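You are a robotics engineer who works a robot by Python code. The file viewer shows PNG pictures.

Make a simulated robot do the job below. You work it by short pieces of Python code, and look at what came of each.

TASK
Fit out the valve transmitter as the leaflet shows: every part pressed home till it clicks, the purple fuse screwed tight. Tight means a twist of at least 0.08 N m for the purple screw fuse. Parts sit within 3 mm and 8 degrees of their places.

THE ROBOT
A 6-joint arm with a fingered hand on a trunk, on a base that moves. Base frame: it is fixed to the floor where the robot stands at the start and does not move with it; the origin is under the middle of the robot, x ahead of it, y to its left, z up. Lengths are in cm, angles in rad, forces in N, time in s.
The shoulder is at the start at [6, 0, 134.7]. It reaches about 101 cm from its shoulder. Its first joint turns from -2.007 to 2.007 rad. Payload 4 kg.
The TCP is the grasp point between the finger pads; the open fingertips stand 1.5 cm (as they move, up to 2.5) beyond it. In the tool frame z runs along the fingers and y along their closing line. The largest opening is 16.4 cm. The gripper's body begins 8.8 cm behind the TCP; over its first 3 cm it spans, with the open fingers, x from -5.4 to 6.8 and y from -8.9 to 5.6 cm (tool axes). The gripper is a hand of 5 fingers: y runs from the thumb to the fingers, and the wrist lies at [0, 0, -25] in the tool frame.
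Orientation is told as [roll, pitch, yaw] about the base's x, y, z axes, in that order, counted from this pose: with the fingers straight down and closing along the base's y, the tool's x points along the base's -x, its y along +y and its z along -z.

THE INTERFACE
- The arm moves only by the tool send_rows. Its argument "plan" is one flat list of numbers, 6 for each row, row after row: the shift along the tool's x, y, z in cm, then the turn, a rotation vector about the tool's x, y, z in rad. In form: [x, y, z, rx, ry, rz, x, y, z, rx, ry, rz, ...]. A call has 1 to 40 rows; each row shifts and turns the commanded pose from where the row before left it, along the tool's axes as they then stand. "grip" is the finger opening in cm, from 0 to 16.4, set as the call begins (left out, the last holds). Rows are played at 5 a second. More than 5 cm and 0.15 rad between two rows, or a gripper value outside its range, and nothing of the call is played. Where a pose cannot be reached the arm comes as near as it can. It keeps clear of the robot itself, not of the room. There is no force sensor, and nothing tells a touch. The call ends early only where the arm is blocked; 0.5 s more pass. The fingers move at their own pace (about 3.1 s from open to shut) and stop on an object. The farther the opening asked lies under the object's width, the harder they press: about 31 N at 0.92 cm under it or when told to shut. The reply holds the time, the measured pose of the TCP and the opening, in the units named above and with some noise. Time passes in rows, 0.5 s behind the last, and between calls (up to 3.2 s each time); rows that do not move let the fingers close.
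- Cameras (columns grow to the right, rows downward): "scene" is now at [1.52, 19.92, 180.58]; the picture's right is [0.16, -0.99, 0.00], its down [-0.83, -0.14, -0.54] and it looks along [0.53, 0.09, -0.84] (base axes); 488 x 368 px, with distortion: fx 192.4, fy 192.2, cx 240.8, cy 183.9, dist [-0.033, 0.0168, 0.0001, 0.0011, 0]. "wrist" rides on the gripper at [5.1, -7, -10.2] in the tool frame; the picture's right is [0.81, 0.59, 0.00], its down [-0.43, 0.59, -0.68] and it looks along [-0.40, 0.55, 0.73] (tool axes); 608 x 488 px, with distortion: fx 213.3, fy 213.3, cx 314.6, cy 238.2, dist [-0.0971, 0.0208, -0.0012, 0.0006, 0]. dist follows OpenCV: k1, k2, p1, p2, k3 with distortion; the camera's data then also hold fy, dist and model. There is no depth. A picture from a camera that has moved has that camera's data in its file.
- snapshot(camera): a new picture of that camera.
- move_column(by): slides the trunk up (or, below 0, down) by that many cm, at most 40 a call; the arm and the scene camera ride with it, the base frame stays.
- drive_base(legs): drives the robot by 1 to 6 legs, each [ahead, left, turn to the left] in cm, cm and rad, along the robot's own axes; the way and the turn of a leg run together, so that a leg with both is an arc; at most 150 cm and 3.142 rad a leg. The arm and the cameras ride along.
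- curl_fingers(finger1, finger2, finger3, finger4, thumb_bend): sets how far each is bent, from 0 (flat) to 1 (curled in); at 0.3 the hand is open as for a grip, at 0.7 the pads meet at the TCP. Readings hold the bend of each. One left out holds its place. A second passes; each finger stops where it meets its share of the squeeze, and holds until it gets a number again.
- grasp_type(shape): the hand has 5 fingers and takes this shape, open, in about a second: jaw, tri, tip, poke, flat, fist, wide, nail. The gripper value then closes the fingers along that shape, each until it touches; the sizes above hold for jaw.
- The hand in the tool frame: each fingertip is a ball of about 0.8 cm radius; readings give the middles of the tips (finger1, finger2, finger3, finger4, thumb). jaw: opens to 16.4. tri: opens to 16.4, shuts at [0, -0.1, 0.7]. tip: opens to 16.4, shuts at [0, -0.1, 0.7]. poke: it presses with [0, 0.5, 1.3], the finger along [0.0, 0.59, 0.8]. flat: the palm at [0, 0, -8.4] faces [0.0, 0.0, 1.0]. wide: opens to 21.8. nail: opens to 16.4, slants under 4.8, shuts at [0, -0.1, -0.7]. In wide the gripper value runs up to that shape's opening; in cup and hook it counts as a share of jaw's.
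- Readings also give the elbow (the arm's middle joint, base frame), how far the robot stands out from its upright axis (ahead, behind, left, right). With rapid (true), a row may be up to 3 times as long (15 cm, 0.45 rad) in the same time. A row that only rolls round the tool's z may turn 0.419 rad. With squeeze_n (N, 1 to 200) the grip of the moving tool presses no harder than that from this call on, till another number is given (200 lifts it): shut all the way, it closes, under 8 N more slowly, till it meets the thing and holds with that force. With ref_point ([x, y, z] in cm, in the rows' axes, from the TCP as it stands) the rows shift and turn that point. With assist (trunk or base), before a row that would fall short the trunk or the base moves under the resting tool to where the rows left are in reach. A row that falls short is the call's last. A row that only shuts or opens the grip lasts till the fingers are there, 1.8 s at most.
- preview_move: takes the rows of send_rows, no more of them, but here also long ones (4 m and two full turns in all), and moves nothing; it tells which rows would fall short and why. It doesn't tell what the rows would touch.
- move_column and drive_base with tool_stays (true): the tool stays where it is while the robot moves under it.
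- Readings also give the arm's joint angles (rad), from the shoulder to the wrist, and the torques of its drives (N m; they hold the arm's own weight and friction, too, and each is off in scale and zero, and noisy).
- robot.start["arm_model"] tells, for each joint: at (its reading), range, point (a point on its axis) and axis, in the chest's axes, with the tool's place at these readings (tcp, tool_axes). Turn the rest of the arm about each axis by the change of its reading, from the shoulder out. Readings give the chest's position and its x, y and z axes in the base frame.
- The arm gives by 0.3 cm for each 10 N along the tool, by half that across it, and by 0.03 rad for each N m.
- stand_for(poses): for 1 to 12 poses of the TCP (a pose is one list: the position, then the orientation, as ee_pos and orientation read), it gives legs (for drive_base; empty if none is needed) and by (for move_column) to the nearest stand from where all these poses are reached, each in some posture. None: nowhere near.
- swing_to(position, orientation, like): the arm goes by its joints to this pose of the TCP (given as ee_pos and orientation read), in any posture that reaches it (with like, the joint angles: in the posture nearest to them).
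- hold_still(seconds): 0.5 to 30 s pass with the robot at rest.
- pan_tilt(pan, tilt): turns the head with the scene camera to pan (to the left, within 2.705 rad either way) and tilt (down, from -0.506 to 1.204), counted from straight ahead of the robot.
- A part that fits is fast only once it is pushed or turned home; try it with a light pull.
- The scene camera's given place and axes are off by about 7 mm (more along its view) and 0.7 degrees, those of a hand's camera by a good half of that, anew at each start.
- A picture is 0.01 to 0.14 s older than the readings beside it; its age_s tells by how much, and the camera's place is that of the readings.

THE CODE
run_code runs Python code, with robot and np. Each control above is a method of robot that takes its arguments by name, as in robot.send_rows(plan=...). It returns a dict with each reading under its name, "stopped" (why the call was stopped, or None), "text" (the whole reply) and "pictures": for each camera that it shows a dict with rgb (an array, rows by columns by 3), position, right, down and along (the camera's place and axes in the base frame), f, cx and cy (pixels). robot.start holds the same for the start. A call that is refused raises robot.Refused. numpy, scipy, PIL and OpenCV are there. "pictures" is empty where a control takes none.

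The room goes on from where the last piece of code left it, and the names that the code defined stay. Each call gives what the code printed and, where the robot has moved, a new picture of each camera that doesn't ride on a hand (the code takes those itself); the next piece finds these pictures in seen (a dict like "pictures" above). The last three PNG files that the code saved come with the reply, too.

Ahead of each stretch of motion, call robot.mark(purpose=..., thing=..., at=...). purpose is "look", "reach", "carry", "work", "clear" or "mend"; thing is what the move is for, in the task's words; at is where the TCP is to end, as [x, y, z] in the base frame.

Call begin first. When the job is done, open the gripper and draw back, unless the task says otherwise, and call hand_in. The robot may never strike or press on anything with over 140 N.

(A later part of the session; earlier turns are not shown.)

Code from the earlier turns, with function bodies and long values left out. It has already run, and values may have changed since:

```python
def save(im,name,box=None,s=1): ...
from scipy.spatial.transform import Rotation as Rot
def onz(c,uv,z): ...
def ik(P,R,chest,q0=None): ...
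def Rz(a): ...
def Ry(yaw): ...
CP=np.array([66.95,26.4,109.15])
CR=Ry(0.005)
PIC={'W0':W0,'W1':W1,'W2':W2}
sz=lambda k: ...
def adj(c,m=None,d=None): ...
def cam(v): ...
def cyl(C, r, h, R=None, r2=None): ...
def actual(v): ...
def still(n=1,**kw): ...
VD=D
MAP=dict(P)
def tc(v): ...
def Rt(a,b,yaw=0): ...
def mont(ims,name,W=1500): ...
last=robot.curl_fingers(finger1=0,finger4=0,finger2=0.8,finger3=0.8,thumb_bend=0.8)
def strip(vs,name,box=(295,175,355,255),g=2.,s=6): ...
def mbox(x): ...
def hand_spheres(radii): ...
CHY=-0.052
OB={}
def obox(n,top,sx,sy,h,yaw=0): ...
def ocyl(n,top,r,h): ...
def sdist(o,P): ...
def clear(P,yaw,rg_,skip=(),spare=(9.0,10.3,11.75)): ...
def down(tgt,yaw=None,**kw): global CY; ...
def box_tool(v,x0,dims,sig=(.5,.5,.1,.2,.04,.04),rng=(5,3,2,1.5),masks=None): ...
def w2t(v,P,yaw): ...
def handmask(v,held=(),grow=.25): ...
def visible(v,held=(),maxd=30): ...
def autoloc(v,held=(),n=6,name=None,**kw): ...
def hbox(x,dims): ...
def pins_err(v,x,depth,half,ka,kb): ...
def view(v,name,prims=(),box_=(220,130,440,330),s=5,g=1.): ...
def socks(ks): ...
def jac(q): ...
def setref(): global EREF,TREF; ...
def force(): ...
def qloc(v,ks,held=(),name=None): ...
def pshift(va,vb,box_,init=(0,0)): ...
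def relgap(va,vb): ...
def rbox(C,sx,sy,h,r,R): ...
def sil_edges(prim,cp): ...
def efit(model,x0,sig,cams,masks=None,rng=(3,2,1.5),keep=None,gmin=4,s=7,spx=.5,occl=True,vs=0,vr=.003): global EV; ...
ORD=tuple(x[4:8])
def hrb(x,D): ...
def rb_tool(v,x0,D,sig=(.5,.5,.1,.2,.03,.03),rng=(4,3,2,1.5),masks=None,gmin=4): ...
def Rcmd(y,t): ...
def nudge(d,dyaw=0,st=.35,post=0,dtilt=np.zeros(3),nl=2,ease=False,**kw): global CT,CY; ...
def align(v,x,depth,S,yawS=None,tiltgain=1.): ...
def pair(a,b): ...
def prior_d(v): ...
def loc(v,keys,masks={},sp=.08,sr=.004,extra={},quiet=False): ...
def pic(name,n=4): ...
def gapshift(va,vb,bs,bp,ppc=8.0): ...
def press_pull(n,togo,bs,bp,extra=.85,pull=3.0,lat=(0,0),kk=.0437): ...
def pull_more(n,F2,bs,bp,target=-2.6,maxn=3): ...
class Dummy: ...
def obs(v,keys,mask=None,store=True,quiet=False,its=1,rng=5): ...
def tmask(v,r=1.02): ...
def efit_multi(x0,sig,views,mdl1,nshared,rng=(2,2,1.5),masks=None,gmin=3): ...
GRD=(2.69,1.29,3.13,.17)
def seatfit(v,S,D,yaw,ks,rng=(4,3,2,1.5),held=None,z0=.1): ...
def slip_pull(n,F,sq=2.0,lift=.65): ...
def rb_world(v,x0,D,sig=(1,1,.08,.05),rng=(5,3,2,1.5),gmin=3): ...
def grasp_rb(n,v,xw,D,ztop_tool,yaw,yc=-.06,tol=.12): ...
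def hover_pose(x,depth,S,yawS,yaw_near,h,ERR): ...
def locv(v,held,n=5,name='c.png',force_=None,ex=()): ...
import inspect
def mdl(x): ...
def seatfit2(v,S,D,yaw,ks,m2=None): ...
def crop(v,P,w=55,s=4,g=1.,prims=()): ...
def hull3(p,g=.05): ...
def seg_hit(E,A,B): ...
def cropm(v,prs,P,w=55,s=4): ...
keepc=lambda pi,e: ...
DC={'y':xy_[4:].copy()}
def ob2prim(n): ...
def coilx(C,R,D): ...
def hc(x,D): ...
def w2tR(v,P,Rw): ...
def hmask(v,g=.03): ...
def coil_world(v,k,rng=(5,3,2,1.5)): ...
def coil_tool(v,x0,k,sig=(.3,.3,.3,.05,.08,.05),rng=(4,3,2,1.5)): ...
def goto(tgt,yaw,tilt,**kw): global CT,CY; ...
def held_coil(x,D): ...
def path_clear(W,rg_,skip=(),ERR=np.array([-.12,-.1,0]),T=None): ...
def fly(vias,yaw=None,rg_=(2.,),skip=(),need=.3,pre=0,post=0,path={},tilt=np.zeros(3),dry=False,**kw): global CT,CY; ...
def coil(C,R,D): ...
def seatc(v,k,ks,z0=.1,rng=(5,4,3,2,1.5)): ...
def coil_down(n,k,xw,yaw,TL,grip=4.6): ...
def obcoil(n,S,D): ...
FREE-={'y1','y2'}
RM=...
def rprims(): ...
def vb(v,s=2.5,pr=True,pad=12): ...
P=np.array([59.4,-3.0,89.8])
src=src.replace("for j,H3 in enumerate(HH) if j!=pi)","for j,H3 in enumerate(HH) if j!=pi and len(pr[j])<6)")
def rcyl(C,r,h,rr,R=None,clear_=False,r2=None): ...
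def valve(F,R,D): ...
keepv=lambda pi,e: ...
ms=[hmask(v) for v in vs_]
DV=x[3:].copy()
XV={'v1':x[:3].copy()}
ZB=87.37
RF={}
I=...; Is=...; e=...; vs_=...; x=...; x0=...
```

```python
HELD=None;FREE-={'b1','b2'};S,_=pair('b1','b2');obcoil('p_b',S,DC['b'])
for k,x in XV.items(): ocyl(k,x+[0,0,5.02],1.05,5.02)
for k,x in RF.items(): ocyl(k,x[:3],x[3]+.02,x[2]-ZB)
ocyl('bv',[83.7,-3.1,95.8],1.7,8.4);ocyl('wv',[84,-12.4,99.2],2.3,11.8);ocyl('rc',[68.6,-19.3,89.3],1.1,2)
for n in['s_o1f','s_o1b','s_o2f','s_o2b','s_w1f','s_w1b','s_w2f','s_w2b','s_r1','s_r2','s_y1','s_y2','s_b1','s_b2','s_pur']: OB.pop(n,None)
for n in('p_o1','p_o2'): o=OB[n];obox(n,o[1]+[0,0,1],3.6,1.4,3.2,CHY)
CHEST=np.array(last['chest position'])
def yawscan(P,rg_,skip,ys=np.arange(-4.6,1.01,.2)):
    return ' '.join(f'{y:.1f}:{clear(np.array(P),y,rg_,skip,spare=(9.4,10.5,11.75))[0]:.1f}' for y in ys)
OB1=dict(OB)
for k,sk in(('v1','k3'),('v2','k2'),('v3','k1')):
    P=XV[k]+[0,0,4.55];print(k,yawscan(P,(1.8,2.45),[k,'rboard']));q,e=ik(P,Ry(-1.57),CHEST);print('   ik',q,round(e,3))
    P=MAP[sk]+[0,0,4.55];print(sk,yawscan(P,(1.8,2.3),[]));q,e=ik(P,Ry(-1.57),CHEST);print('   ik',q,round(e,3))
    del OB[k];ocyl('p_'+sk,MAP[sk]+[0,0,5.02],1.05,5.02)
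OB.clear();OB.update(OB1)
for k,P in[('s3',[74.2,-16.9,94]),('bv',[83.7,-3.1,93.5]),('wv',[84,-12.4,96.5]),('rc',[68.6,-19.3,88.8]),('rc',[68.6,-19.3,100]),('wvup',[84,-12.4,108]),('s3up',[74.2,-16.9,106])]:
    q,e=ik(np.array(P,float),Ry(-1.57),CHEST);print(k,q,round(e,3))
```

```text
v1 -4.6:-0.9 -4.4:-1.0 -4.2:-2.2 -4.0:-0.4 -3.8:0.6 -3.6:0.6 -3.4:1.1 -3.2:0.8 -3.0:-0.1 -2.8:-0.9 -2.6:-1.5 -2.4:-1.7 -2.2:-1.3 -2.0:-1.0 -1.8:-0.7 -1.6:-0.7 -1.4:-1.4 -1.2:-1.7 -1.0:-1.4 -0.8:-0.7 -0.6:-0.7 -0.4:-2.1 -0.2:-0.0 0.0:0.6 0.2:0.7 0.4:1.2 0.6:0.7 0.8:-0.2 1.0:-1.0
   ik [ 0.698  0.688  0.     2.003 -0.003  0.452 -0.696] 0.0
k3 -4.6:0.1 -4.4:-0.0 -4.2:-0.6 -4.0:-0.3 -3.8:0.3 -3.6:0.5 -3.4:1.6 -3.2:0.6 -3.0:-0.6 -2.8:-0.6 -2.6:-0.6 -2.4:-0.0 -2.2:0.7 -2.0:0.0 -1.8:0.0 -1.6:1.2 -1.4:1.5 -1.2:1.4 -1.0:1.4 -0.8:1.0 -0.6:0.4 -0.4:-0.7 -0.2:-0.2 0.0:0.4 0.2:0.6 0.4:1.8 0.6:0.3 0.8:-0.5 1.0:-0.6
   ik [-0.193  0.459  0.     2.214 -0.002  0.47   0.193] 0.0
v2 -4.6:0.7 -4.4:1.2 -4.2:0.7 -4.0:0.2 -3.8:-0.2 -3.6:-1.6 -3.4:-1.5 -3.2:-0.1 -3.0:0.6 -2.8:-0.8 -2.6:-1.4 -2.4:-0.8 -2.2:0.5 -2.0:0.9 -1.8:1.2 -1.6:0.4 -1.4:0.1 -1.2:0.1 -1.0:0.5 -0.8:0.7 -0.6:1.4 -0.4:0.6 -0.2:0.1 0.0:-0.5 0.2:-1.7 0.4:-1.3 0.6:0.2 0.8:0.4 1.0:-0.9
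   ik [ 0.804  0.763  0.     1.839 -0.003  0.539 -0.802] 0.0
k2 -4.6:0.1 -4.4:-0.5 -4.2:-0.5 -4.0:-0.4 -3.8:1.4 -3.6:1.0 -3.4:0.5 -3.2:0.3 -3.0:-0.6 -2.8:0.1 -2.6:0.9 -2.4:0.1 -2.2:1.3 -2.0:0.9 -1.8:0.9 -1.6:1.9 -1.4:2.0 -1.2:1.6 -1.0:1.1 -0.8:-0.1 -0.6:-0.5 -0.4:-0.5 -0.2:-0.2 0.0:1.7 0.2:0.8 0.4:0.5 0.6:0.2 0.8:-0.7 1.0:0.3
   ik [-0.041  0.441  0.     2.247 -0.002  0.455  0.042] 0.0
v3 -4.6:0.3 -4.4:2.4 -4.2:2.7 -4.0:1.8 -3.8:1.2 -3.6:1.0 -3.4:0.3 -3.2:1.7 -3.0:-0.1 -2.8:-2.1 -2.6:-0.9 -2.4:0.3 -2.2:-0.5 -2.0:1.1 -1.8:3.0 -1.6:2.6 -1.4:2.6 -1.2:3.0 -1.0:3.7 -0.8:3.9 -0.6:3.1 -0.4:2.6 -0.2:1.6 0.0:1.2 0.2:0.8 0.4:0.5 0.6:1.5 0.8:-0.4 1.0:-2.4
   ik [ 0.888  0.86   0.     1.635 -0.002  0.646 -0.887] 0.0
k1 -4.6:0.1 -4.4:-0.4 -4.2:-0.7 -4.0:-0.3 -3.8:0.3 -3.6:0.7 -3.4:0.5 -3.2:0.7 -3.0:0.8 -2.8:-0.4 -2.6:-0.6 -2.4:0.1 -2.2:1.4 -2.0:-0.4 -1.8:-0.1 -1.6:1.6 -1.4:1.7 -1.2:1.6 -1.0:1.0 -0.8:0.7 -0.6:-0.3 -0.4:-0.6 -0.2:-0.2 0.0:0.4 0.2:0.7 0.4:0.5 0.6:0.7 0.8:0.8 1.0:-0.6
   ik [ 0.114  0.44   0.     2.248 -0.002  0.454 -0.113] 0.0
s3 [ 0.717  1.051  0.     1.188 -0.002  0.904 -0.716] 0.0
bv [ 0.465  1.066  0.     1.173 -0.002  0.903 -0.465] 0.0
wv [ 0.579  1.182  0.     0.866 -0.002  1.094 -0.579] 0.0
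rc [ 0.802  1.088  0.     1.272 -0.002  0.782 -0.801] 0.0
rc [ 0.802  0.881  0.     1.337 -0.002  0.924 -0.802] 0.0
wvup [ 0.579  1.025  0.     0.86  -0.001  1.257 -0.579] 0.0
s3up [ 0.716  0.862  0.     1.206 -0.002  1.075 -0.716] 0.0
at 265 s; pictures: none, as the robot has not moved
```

```python
ys=np.arange(-3.8,-.7,.1)
for k,sk in(('v3','k3'),('v2','k2'),('v1','k1')):
    P=XV[k]+[0,0,4.55];print(k,yawscan(P,(1.8,2.45),[k,'rboard'],ys))
    P=MAP[sk]+[0,0,4.55];print(sk,yawscan(P,(1.8,2.3),[],ys))
    del OB[k];ocyl('p_'+sk,MAP[sk]+[0,0,5.02],1.05,5.02)
for k,sk in(('s1','k1'),('s2','k2'),('s3','k3')):
    P=RF[k][:3]-[0,0,.45];print(k,yawscan(P,(2.35,3.0),[k,'rboard'],ys))
    P=np.r_[MAP[sk][:2],98.55];print(sk,yawscan(P,(2.35,2.8),['p_'+sk],ys))
    del OB[k];ocyl('p_'+sk,np.r_[MAP[sk][:2],99.02],1.57,7.3)
OB.clear();OB.update(OB1)
```

```text
v3 -3.8:1.2 -3.7:1.2 -3.6:1.0 -3.5:0.4 -3.4:0.3 -3.3:0.8 -3.2:1.4 -3.1:0.9 -3.0:-0.1 -2.9:-1.1 -2.8:-2.1 -2.7:-1.9 -2.6:-0.9 -2.5:0.1 -2.4:0.3 -2.3:-0.4 -2.2:-0.5 -2.1:0.1 -2.0:0.3 -1.9:0.1 -1.8:0.1 -1.7:0.4 -1.6:0.9 -1.5:1.5 -1.4:2.2 -1.3:2.7 -1.2:2.5 -1.1:2.2 -1.0:1.9 -0.9:1.7 -0.8:1.5
k3 -3.8:0.3 -3.7:0.4 -3.6:0.5 -3.5:1.0 -3.4:1.6 -3.3:1.4 -3.2:0.6 -3.1:-0.2 -3.0:-0.6 -2.9:-0.6 -2.8:-0.6 -2.7:-0.6 -2.6:-0.6 -2.5:-0.6 -2.4:-0.0 -2.3:0.6 -2.2:0.7 -2.1:0.1 -2.0:0.0 -1.9:-0.0 -1.8:0.0 -1.7:0.4 -1.6:1.2 -1.5:1.6 -1.4:1.5 -1.3:1.4 -1.2:1.4 -1.1:1.4 -1.0:1.4 -0.9:0.9 -0.8:1.0
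v2 -3.8:-0.2 -3.7:-1.0 -3.6:-1.6 -3.5:-1.8 -3.4:-1.5 -3.3:-0.8 -3.2:-0.1 -3.1:0.7 -3.0:0.6 -2.9:-0.1 -2.8:-0.8 -2.7:-1.2 -2.6:-1.4 -2.5:-1.2 -2.4:-0.8 -2.3:-0.1 -2.2:0.5 -2.1:0.7 -2.0:0.3 -1.9:0.2 -1.8:0.3 -1.7:0.6 -1.6:0.4 -1.5:0.2 -1.4:0.1 -1.3:0.1 -1.2:0.2 -1.1:0.4 -1.0:0.5 -0.9:0.6 -0.8:0.7
k2 -3.8:1.4 -3.7:1.6 -3.6:1.0 -3.5:0.6 -3.4:0.5 -3.3:0.5 -3.2:0.3 -3.1:0.0 -3.0:-0.6 -2.9:-0.6 -2.8:0.1 -2.7:0.8 -2.6:0.9 -2.5:0.5 -2.4:0.1 -2.3:0.6 -2.2:1.3 -2.1:1.0 -2.0:0.9 -1.9:0.9 -1.8:0.9 -1.7:1.4 -1.6:1.9 -1.5:2.2 -1.4:2.0 -1.3:1.8 -1.2:1.6 -1.1:1.3 -1.0:1.1 -0.9:0.6 -0.8:-0.1
v1 -3.8:0.6 -3.7:0.6 -3.6:0.6 -3.5:0.8 -3.4:1.1 -3.3:1.2 -3.2:0.8 -3.1:0.4 -3.0:-0.1 -2.9:-0.5 -2.8:-0.9 -2.7:-1.3 -2.6:-1.5 -2.5:-1.7 -2.4:-1.7 -2.3:-1.5 -2.2:-1.3 -2.1:-0.9 -2.0:-1.0 -1.9:-1.0 -1.8:-0.7 -1.7:-0.2 -1.6:-0.7 -1.5:-1.1 -1.4:-1.4 -1.3:-1.6 -1.2:-1.7 -1.1:-1.6 -1.0:-1.4 -0.9:-1.1 -0.8:-0.7
k1 -3.8:0.3 -3.7:0.6 -3.6:0.7 -3.5:0.7 -3.4:0.5 -3.3:0.5 -3.2:0.7 -3.1:0.7 -3.0:0.8 -2.9:0.3 -2.8:-0.4 -2.7:-0.7 -2.6:-0.6 -2.5:-0.5 -2.4:0.1 -2.3:0.8 -2.2:1.4 -2.1:0.3 -2.0:-0.4 -1.9:-0.4 -1.8:-0.1 -1.7:1.0 -1.6:1.6 -1.5:1.6 -1.4:1.7 -1.3:1.7 -1.2:1.6 -1.1:1.3 -1.0:1.0 -0.9:0.8 -0.8:0.7
s1 -3.8:0.2 -3.7:0.9 -3.6:0.6 -3.5:-0.1 -3.4:-0.7 -3.3:-0.8 -3.2:-0.4 -3.1:0.3 -3.0:0.8 -2.9:1.1 -2.8:1.4 -2.7:1.7 -2.6:1.6 -2.5:1.3 -2.4:1.0 -2.3:0.8 -2.2:0.6 -2.1:0.5 -2.0:0.5 -1.9:0.5 -1.8:0.7 -1.7:0.9 -1.6:1.2 -1.5:1.5 -1.4:1.9 -1.3:2.1 -1.2:1.4 -1.1:0.8 -1.0:0.3 -0.9:-0.1 -0.8:-0.3
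k1 -3.8:1.0 -3.7:1.2 -3.6:1.2 -3.5:1.2 -3.4:1.0 -3.3:1.0 -3.2:1.0 -3.1:1.0 -3.0:1.1 -2.9:0.8 -2.8:0.5 -2.7:0.4 -2.6:0.4 -2.5:0.6 -2.4:0.9 -2.3:1.4 -2.2:1.7 -2.1:0.8 -2.0:0.3 -1.9:0.2 -1.8:0.6 -1.7:1.4 -1.6:2.1 -1.5:2.1 -1.4:2.0 -1.3:1.9 -1.2:1.8 -1.1:1.5 -1.0:1.3 -0.9:1.1 -0.8:1.0
s2 -3.8:1.2 -3.7:0.5 -3.6:-0.2 -3.5:-0.7 -3.4:-0.8 -3.3:-0.7 -3.2:-0.2 -3.1:0.4 -3.0:0.9 -2.9:0.1 -2.8:-0.7 -2.7:-0.8 -2.6:-0.8 -2.5:-0.1 -2.4:0.7 -2.3:1.6 -2.2:1.7 -2.1:1.7 -2.0:1.8 -1.9:1.9 -1.8:2.1 -1.7:2.3 -1.6:2.5 -1.5:2.6 -1.4:2.5 -1.3:2.3 -1.2:2.0 -1.1:1.9 -1.0:1.8 -0.9:1.5 -0.8:0.6
k2 -3.8:-0.1 -3.7:-0.0 -3.6:0.1 -3.5:0.3 -3.4:0.6 -3.3:0.9 -3.2:1.0 -3.1:0.8 -3.0:0.4 -2.9:0.4 -2.8:0.1 -2.7:-0.0 -2.6:-0.1 -2.5:-0.1 -2.4:0.0 -2.3:0.2 -2.2:0.4 -2.1:0.7 -2.0:1.1 -1.9:1.2 -1.8:1.4 -1.7:1.7 -1.6:1.2 -1.5:0.8 -1.4:0.6 -1.3:0.5 -1.2:0.6 -1.1:0.8 -1.0:1.2 -0.9:1.1 -0.8:0.7
s3 -3.8:1.8 -3.7:1.5 -3.6:1.3 -3.5:1.2 -3.4:0.6 -3.3:-0.4 -3.2:-1.4 -3.1:-2.4 -3.0:-3.0 -2.9:-1.9 -2.8:-0.9 -2.7:0.1 -2.6:1.1 -2.5:1.7 -2.4:1.1 -2.3:0.5 -2.2:0.1 -2.1:-0.2 -2.0:-0.1 -1.9:0.1 -1.8:0.6 -1.7:1.2 -1.6:1.8 -1.5:2.2 -1.4:2.1 -1.3:1.8 -1.2:1.6 -1.1:1.4 -1.0:1.2 -0.9:1.1 -0.8:1.1
k3 -3.8:-0.1 -3.7:-0.0 -3.6:0.1 -3.5:0.3 -3.4:0.6 -3.3:0.9 -3.2:1.0 -3.1:0.5 -3.0:0.4 -2.9:0.4 -2.8:0.2 -2.7:0.0 -2.6:-0.1 -2.5:-0.1 -2.4:0.0 -2.3:0.2 -2.2:0.5 -2.1:0.8 -2.0:1.0 -1.9:1.0 -1.8:1.0 -1.7:1.3 -1.6:1.1 -1.5:0.1 -1.4:-0.4 -1.3:-0.6 -1.2:-0.4 -1.1:0.2 -1.0:1.2 -0.9:1.6 -0.8:1.8
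at 265 s; pictures: none, as the robot has not moved
```

```python
MV=lambda T,R:valve(np.array(T)-R[:,2]*DV[6],R,DV)
def ptool(v,x0,M,keep=None,sig=(.3,.3,.2,1e-3,.05,.05),rng=(4,3,2,1.5),gmin=3,s=6,mask=None):
    x,e,I=efit3(lambda x:M(x[:3],Rt(x[4],x[5],0)),x0,sig,[tc(v)],masks=[hmask(v) if mask is None else mask],rng=rng,keep=keep,s=s,gmin=gmin);print(v,'in hand',x,e);return x,I
def w2tc(v,P):
    x=w2tR(v,P,np.eye(3));x[3]=0;return x
def pseat(v,M,S,H,ks,keep=None,z0=0.,rng=(4,3,2,1.5),sxy=.08,mask=None):
    m=handmask(v,[],grow=-.08).astype(float)
    if ks: loc(v,ks,masks={k_:m for k_ in ks},quiet=True)
    def mdl(x):
        R=Rot.from_rotvec([x[3],x[4],0]).as_matrix();return M(S+x[:3]+R@[0,0,H],R)
    x,e,I=efit3(mdl,[0,0,z0,0,0],[sxy,sxy,.3,.05,.05],[cam(v)],masks=[hmask(v) if mask is None else mask],rng=rng,keep=keep,s=5,gmin=3)
    print(v,'foot',x[:3],'tilt',x[3:],e,'hand z',round(actual(v)[0][2],2));return x,I
def held_cyl(x,r,H,pin=.9):
    R=Rt(x[4],x[5],0);P=np.array([[0,0,-h,r] for h in np.arange(r,H-r*.6,.6)]+[[r*.7*np.cos(a),r*.7*np.sin(a),-H+r*.3,r*.3] for a in np.arange(8)*np.pi/4]+([[0,0,-H-pin+.4,.4]] if pin else []));P[:,:3]=P[:,:3]@R.T+x[:3];return P
yaw=-1.3;Pg=XV['v3']+[0,0,DV[6]]-Ry(yaw)@[0,-.05,-.45]-[-.15,-.12,0];print(Pg)
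vias=[CP+[0,0,4],[65,0,100.5],Pg+[0,1,6.5],Pg+[0,0,3],Pg]
W=fly(vias,yaw,rg_=(2.6,),skip=['p_b','p_ba','p_bb','v3'],dry=True)
```

```text
[ 59.871 -16.973  91.922]
rows 14 clearance (0.31, 'p_yb', 0)
at 265 s; pictures: none, as the robot has not moved
```

```python
robot.mark(purpose='clear',thing='blue coil',at=[float(a) for a in CP+[0,0,4]])
still(1,grip=3.7,squeeze_n=200);pic('B8');x_,I2=seatc('B8','b',['k1'],.1,rng=(3,2,1.5))
robot.mark(purpose='reach',thing='small valve',at=[float(a) for a in Pg])
fly(vias,yaw,rg_=(2.65,),skip=['p_b','p_ba','p_bb','v3'],need=.25)
pic('V1');x2,I=ptool('V1',w2tc('V1',XV['v3']+[0,0,DV[6]]),MV,keepv,sig=(.5,.5,.12,1e-3,.005,.005),rng=(6,4,3,2,1.5));mont(I+I2,'a.png');save(PIC['V1']['rgb'],'b.png',None,2)
```

```text
t 266.5 cmd [69.974 19.545 96.785] err [ 0.086 -0.235  0.015] rot err [ 0.002  0.002 -0.001] grip 3.77 
B8 foot [-0.034  0.05   0.035] yaw 0.0 tilt [0.003 0.005] (0.21, 234) hand z 96.83
rows 14 clearance (0.31, 'p_yb', 0)
t 270.3 cmd [ 59.871 -16.973  91.922] err [-0.201 -0.227 -0.032] rot err [0.002 0.004 0.001] grip 3.77 
V1 in hand [ 0.194 -0.083 -0.466  0.    -0.004 -0.002] (0.46, 101)
at 270 s; pictures: scene, a.png, b.png
```

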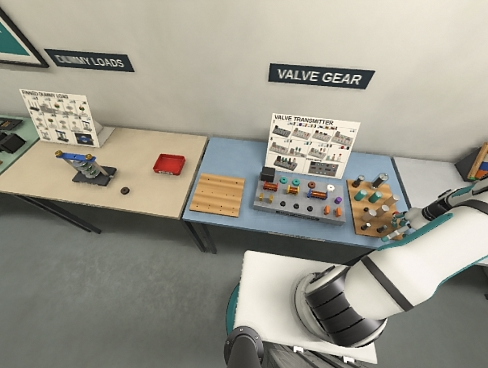

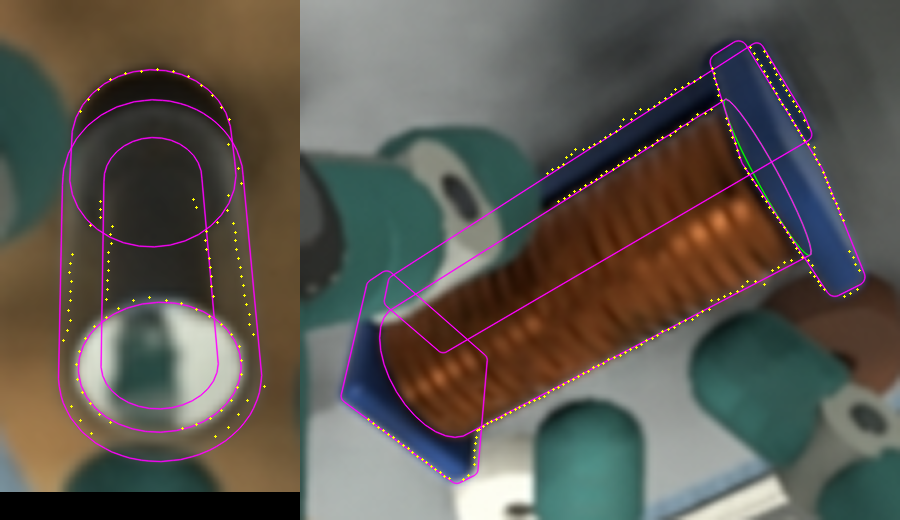

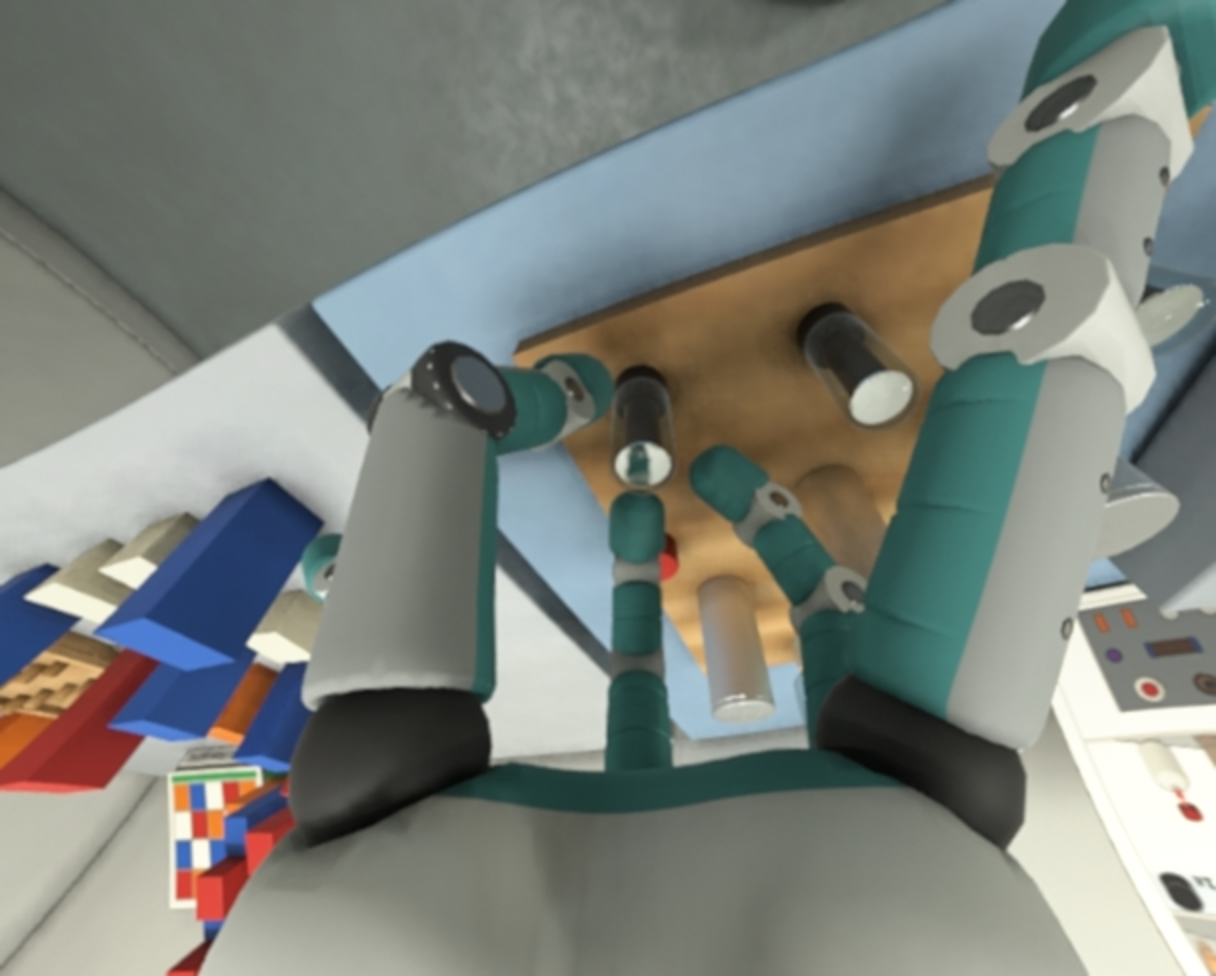

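```python
c=cam('V1');print([onz(c,u,85.9).round(1) for u in[(135,240),(161,261),(96,257),(160,152),(300,335)]])
keepv2=lambda pi,e: not((pi==1 and e[0]==e[2]) or pi==3)
x2,I0=ptool('V1',x2,MV,keepv2,sig=(.5,.5,.1,1e-3,.005,.005))
e_=np.array([x2[0],x2[1]+.05,0]);nudge(CR@e_)
r=still(2,grip=0,squeeze_n=200);print(r['fingertips']);pic('V2')
x3,I=ptool('V2',x2-np.r_[e_,0,0,0],MV,keepv2,sig=(.3,.3,.1,1e-3,.05,.05));mont(I0+I,'a.png')
```

```text
[array([ 58.5, -37.8,  85.9]), array([ 62.2, -37.7,  85.9]), array([ 58.8, -45.4,  85.9]), array([ 52.5, -27.5,  85.9]), array([ 86.1, -30. ,  85.9])]
V1 in hand [ 0.203 -0.097 -0.489  0.    -0.005 -0.002] (0.25, 69)
t 270.9 cmd [ 59.771 -16.79   91.922] err [-0.161 -0.15   0.048] rot err [0.002 0.004 0.001] grip 3.77 
t 272.8 cmd [ 59.771 -16.79   91.922] err [-0.141 -0.18   0.048] rot err [0.002 0.004 0.001] grip 1.65 
[[10.07, -3.21, -0.04], [0.88, 1.13, 0.64], [-0.96, 1.31, 0.66], [-9.69, -3.21, 0.23], [-0.02, -1.4, 0.59]]
V2 in hand [-0.196  0.013 -0.526 -0.     0.008  0.021] (0.17, 37)
at 273 s; pictures: scene, a.png
```

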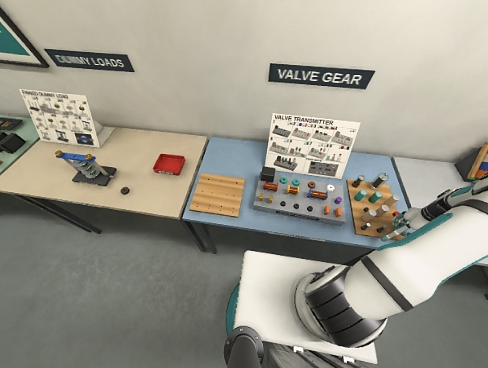

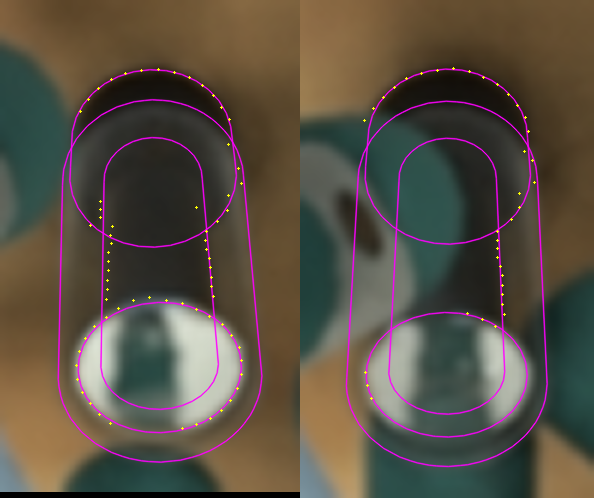

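```python
obox('blocks',[70,-51,103],34,28,17,0)
def ptool(v,x0,M,keep=None,sig=(.3,.3,.2,1e-3,.05,.05),rng=(4,3,2,1.5),gmin=3,s=6,mask=None):
    x,e,I=efit3(lambda x:M(x[:3],Rt(x[4],x[5],0)),x0,sig,[tc(v)],masks=[tmask(v,1.05) if mask is None else mask],rng=rng,keep=keep,s=s,gmin=gmin);print(v,'in hand',x,e);return x,I
x3,I=ptool('V2',[0,-.05,-.49,0,0,0],MV,keepv2,sig=(.3,.3,.08,1e-3,.05,.05),s=9);mont(I,'a.png')
S=MAP['k3'].copy();del OB['v3'];HELD=held_cyl(x3,1.03,5.0)
tgt,yw,tl=hover_pose(x3,DV[6],S,None,-1.45,1.7,np.array([-.12,-.1,0]));print(tgt,yw,tl)
vias=[CP+[0,0,9.5],[58.5,5,103],tgt+[-1.5,-4,3.8],tgt+[0,0,2.3],tgt]
W=fly(vias,yw,rg_=(1.8,),skip=['rboard'],tilt=tl,dry=True)
```

```text
V2 in hand [-0.207  0.067 -0.544  0.     0.021  0.023] (0.17, 56)
[64.026 35.023 99.06 ] -1.45 [-0.017 -0.027  0.   ]
rows 18 clearance (0.92, 'held-s_k3', 17)
at 273 s; pictures: a.png
```

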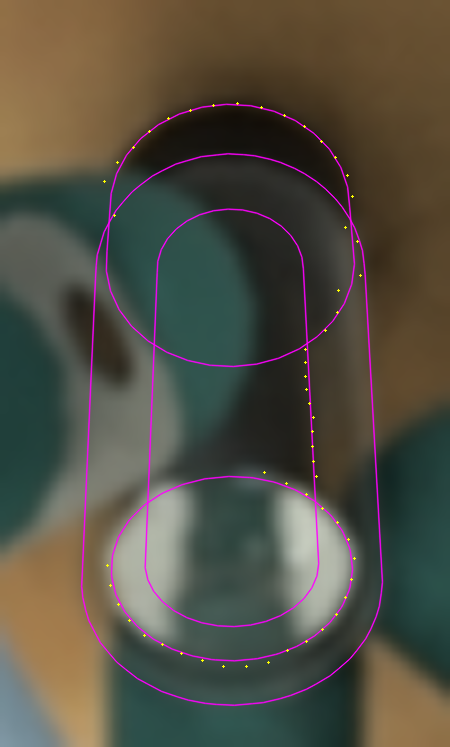

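```python
robot.mark(purpose='carry',thing='small valve',at=[float(a) for a in tgt])
fly(vias,yw,rg_=(1.8,),skip=['rboard'],tilt=tl)
pic('V3');setref();x4,I=ptool('V3',x3,MV,keepv2,sig=(.3,.3,.08,1e-3,.05,.05),s=9);mont(I,'a.png');print(last['fingertips'])
hd=MV(x4[:3],Rt(x4[4],x4[5]));print(visible('V3',hd,maxd=28))
view('V3','b.png',socks([k for k in FREE]),(100,60,560,360),3);
```

```text
rows 18 clearance (0.92, 'held-s_k3', 17)
t 277.6 cmd [64.026 35.023 99.06 ] err [-0.126 -0.173  0.04 ] rot err [0.    0.004 0.002] grip 1.65 
V3 in hand [-0.24   0.077 -0.585 -0.     0.029  0.025] (0.13, 57)
[[8.91, -2.89, 0.45], [0.74, 1.24, 0.56], [-1.17, 1.46, 0.59], [-9.98, -3.15, -0.01], [-0.02, -1.4, 0.59]]
[]
at 278 s; pictures: scene, a.png, b.png
```

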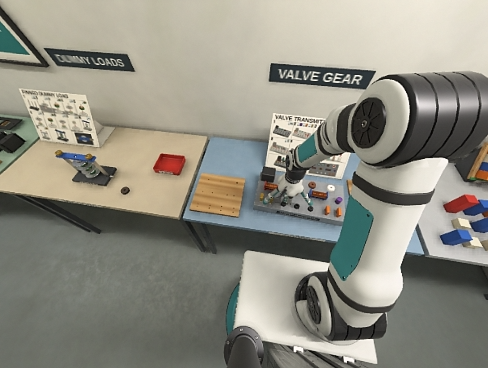

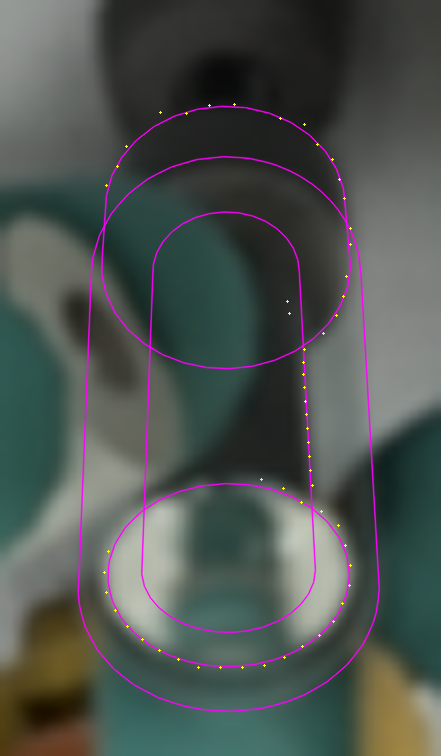

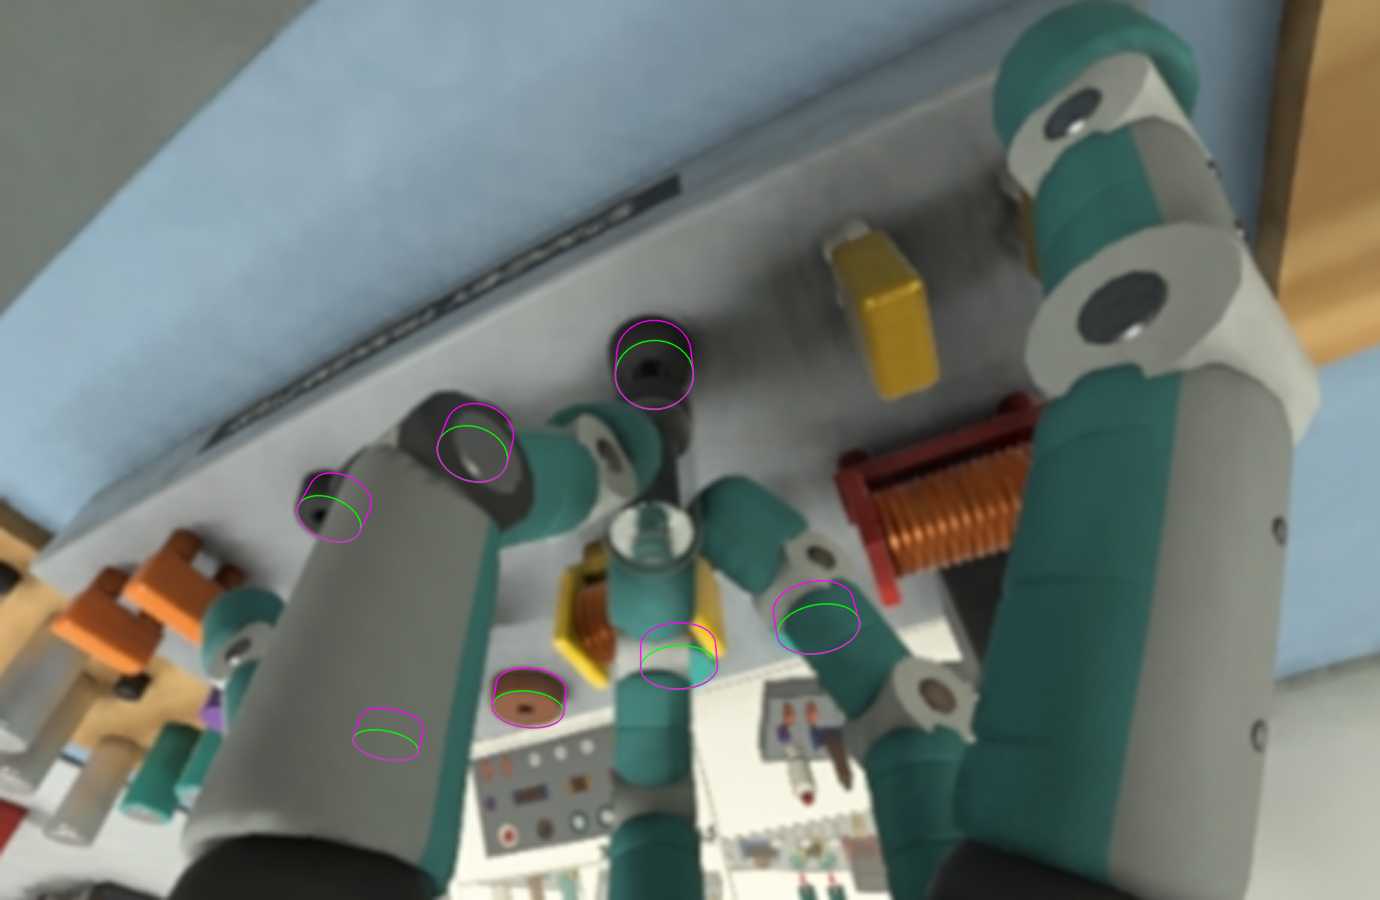

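```python
LM={};Is=[]
for n,(a,b),D,vs_ in[('g1',('w1f','w1b'),GRD,['R6','R11','Q4','V3']),('g2',('w2f','w2b'),GRD,['R6','R11','Q9']),('o1',('o1f','o1b'),ORD,['B4','B8','Y4','Y13','P8']),('o2',('o2f','o2b'),ORD,['B4','B8','Y4','Y13'])]:
    S_,_=pair(a,b);vs_=[v for v in vs_ if v!='V3']
    md=lambda x:[rbox(S_+x[:3]+[0,0,x[4]],x[5],x[6],x[4],D[3],Rz(x[3]))]
    x,e,I=efit3(md,[0,0,.1,CHY,D[2],D[0],D[1]],[.05,.05,.1,.02,.08,.05,.04],[cam(v) for v in vs_],masks=[hmask(v) for v in vs_],rng=(3,2,1.5),vs=.04,s=4);print(n,x,e);LM[n]=md(x);Is+=I
mont(Is,'a.png')
for k,off,yw_ in[('r',[-.05,-.035,-.125],.006),('y',[-.025,.03,-.015],.012),('b',[-.04,.05,.03],0)]:
    S_,_=pair(k+'1',k+'2');LM['coil'+k]=coil(S_+off+[0,0,DC[k][2]+DC[k][6]],Rz(CHY+yw_),DC[k])
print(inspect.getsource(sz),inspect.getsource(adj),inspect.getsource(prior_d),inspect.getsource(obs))
```

```text
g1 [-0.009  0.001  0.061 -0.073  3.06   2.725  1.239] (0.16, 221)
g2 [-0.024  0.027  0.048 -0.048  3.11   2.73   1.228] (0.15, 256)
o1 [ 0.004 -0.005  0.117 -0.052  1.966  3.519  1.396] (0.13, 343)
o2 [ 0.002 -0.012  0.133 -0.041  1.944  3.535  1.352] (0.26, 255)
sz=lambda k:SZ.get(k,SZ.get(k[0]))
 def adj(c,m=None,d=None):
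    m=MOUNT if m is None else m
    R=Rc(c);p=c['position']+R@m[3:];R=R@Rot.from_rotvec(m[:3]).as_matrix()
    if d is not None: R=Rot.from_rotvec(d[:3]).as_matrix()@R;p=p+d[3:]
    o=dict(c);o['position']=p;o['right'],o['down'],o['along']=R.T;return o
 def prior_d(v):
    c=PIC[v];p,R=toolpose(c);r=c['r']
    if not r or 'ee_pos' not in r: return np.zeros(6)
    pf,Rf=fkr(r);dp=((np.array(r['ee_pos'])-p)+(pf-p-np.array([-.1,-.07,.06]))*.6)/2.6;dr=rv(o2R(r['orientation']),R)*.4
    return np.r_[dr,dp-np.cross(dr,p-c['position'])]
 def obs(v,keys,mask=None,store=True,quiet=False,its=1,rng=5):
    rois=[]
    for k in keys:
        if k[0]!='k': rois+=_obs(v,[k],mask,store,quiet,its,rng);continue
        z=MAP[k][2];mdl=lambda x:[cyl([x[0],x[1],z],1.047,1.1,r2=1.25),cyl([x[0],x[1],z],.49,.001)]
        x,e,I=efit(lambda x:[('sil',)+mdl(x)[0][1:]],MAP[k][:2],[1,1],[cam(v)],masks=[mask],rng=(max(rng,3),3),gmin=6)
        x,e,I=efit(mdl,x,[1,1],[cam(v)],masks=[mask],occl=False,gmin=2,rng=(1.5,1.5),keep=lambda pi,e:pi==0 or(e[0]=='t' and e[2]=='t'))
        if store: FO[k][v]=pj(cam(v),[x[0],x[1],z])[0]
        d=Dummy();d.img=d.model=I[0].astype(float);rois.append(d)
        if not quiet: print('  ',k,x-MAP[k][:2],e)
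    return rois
at 278 s; pictures: a.png
```

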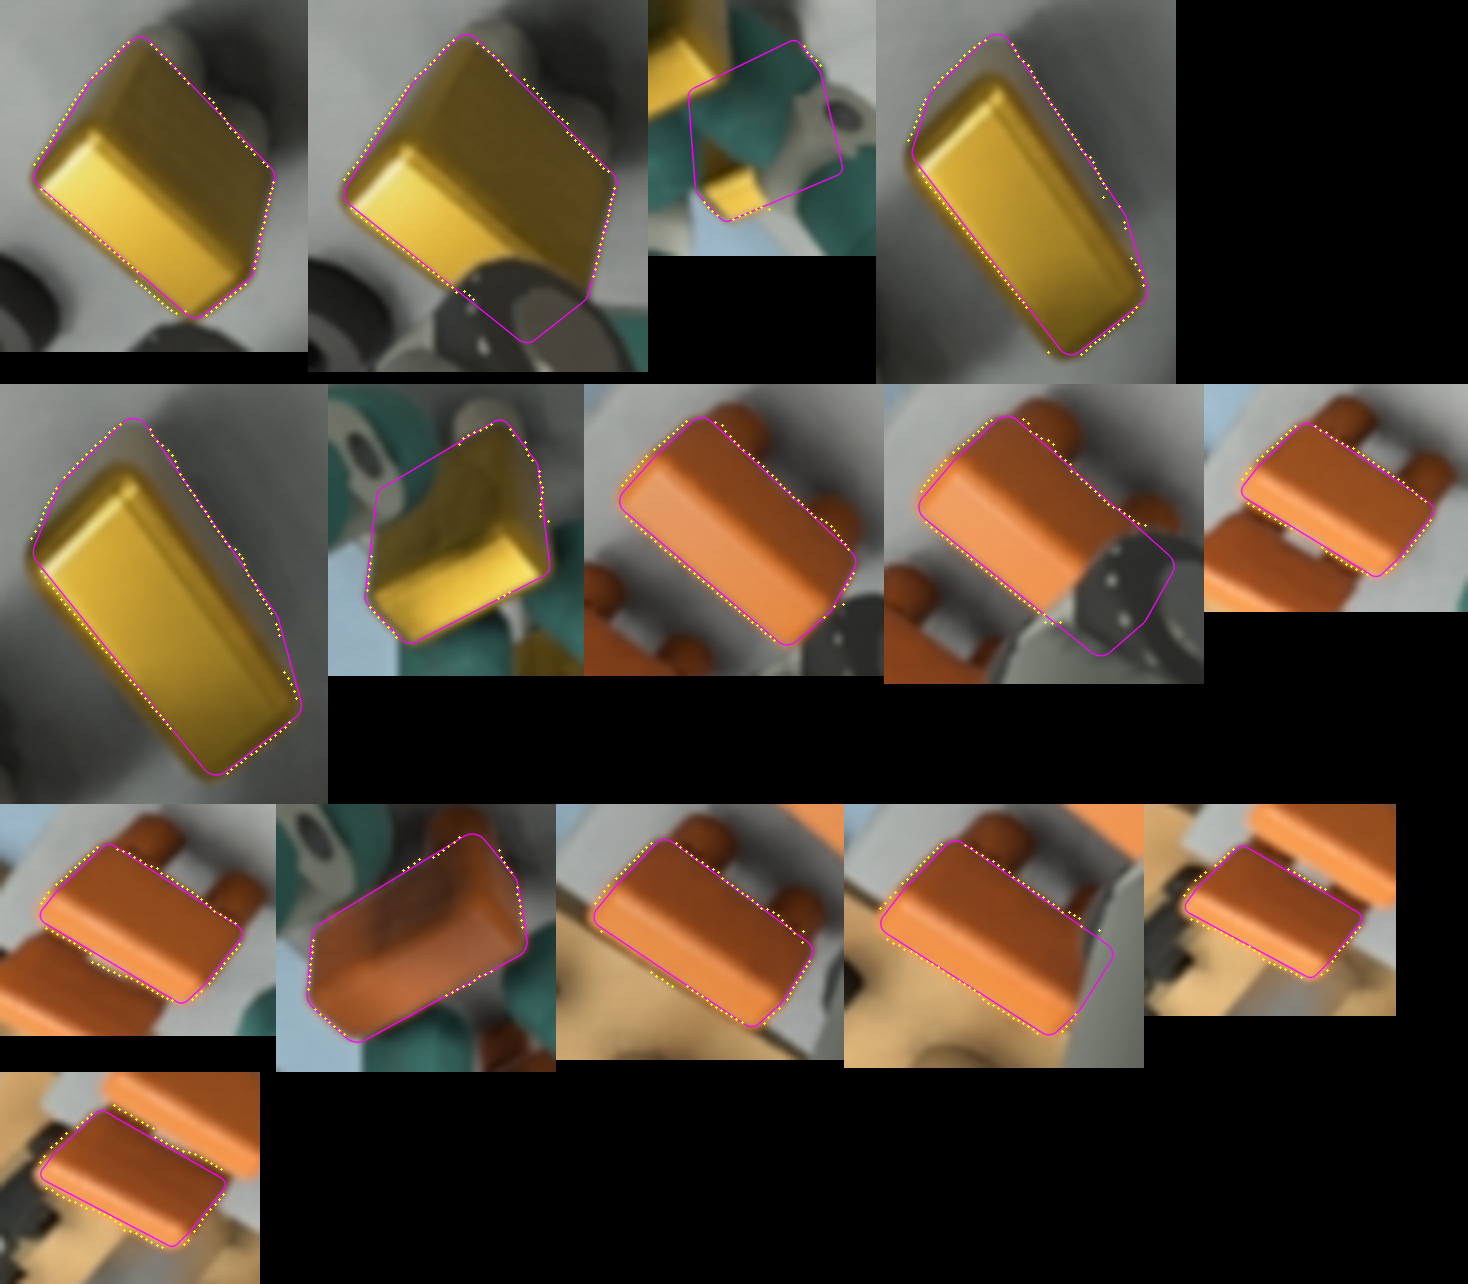

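```python
def sockprim(k):
    return ('sil',)+(cyl(MAP[k],1.047,1.1,r2=1.25) if k[0]=='k' else cyl(MAP[k],sz(k)[0],sz(k)[2]))[1:]
def lloc(v,held=(),ex=(),maxd=30,rng=(3,2,1.5),name=None,quiet=False):
    VD[v]=prior_d(v);c=cam(v);pr=[];noedge=set()
    G=[(k,[sockprim(k)]) for k in sorted(FREE)]+list(LM.items())
    for n,ps in G:
        if n in ex: continue
        for i,p in enumerate(ps):
            V=np.r_[p[1],p[2]]-c['position'];nn=np.linalg.norm(V,axis=1)
            if nn.mean()>maxd or ((V@c['along'])/nn).min()<.5: continue
            if n.startswith('coil') and i==1: noedge.add(len(pr))
            pr.append(p)
    m=handmask(v,[p for p in held],grow=.08).astype(float)*tmask(v,1.1)
    x,e,I=efit3(lambda x:pr,[0.],[1.],[c],masks=[m],rng=rng,keep=lambda pi,e:not(pi in noedge and e[0]==e[2]),vs=.09,vr=.004,s=3,gmin=4,spx=.7)
    VD[v]=VD[v]+EV[0]
    if not quiet: print('lloc',v,np.round(EV[0],3),e)
    if name: mont(I,name)
    return I
lloc('V3',hd,name='a.png')
for x_ in(x3,x4): d,dy,dt=align('V3',x_,DV[6],S)
loc('V3',['k3','brown'],masks={k:handmask('V3',hd,grow=-.05).astype(float) for k in['k3','brown']});align('V3',x4,DV[6],S);
```

```text
lloc V3 [-0.001 -0.001  0.002  0.076  0.013 -0.093] (0.36, 337)
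to go [-0.086  0.055 -1.637] dyaw 0 dtilt [-0.003  0.001  0.   ]
to go [-0.094  0.086 -1.68 ] dyaw 0 dtilt [-0.004 -0.007  0.   ]
loc V3 ['k3', 'brown'] [ 0.001 -0.001  0.   ] [0.039 0.058 0.03 ] prior [-0.004  0.026  0.024] res px [ 0.1  0.  -0.  -0. ]
to go [-0.05   0.059 -1.768] dyaw 0 dtilt [-0.006 -0.007  0.   ]
at 278 s; pictures: a.png
```

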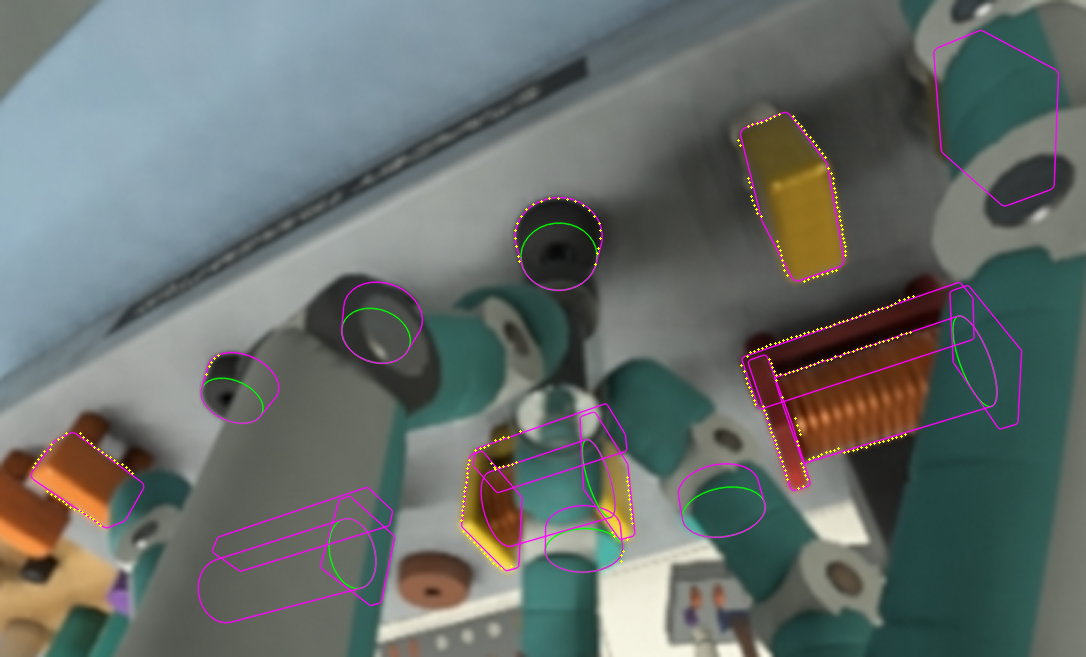

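```python
def pseat(v,M,S,H,keep=None,z0=0.,rng=(3,2,1.5),sxy=.05,ex=(),held=None):
    R0=np.eye(3);c0=VD.get(v);p,R=actual(v)
    xh=w2tc(v,S+[0,0,z0+H]);lloc(v,M(xh[:3],Rt(xh[4],xh[5])),ex=ex,quiet=True)
    def mdl(x):
        R=Rot.from_rotvec([x[3],x[4],0]).as_matrix();return M(S+x[:3]+R@[0,0,H],R)
    x,e,I=efit3(mdl,[0,0,z0,0,0],[sxy,sxy,.3,.03,.03],[cam(v)],masks=[tmask(v,1.05)],rng=rng,keep=keep,s=7,gmin=3)
    print(v,'foot',x[:3],'tilt',x[3:],e,'hand z',round(actual(v)[0][2],2));return x,I
d=np.array([-.075,.065,-1.7]);dt=np.array([-.004,-.003,0])
robot.mark(purpose='work',thing='small valve',at=[float(a) for a in CP+d])
nudge(d+[0,0,.2],0,dtilt=dt,ease=True);F=force();pic('V4');x7,I=pseat('V4',MV,S,DV[6],keepv2,.2,ex=['k3']);mont(I,'a.png');print(last['fingertips'])
```

```text
t 279.2 cmd [63.951 35.088 97.56 ] err [ 0.069 -0.128  0.2  ] rot err [-0.006  0.007  0.001] grip 1.66 
  force on hand [-1.   1.2  7.6] lag [0.195 0.045 0.16 ] tq [-0.29, -13.2, -0.31, -3.67, -0.17, -0.33, 0.28]
V4 foot [-0.001 -0.012  0.336] tilt [ 0.008 -0.01 ] (0.26, 38) hand z 97.75
[[8.91, -2.89, 0.45], [0.74, 1.24, 0.56], [-1.17, 1.46, 0.59], [-9.98, -3.15, -0.01], [0.06, -1.33, 0.58]]
at 279 s; pictures: scene, a.png
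```

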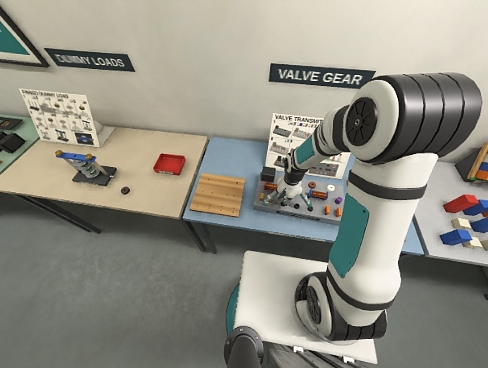

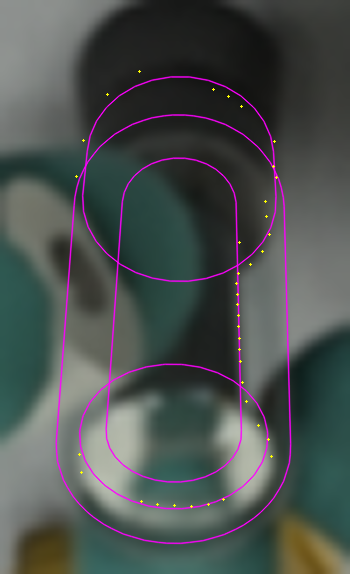

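```python
xt,I0=ptool('V4',x4,MV,keepv2,sig=(.3,.3,.08,1e-3,.05,.05),s=8);align('V4',xt,DV[6],S,tiltgain=0)
p,R=actual('V4');print('up',R@Rt(xt[4],xt[5])[:,2],'top',p+R@xt[:3]-S)
x7,I=pseat('V4',MV,S,DV[6],keepv2,.5,ex=['k3'],rng=(4,3,2,1.5));mont(I0+I,'a.png');strip(['V3','V4'],'b.png',(285,150,355,260),3,8)
```

```text
V4 in hand [-0.29   0.112 -0.621 -0.     0.048  0.05 ] (0.13, 55)
to go [ 0.009  0.034 -0.471] dyaw 0 dtilt [-0. -0.  0.]
up [ 0.028 -0.017  0.999] top [ 0.13 -0.12  5.47]
V4 foot [-0.021 -0.019  0.545] tilt [0.012 0.012] (0.14, 55) hand z 97.75
at 279 s; pictures: a.png, b.png
```

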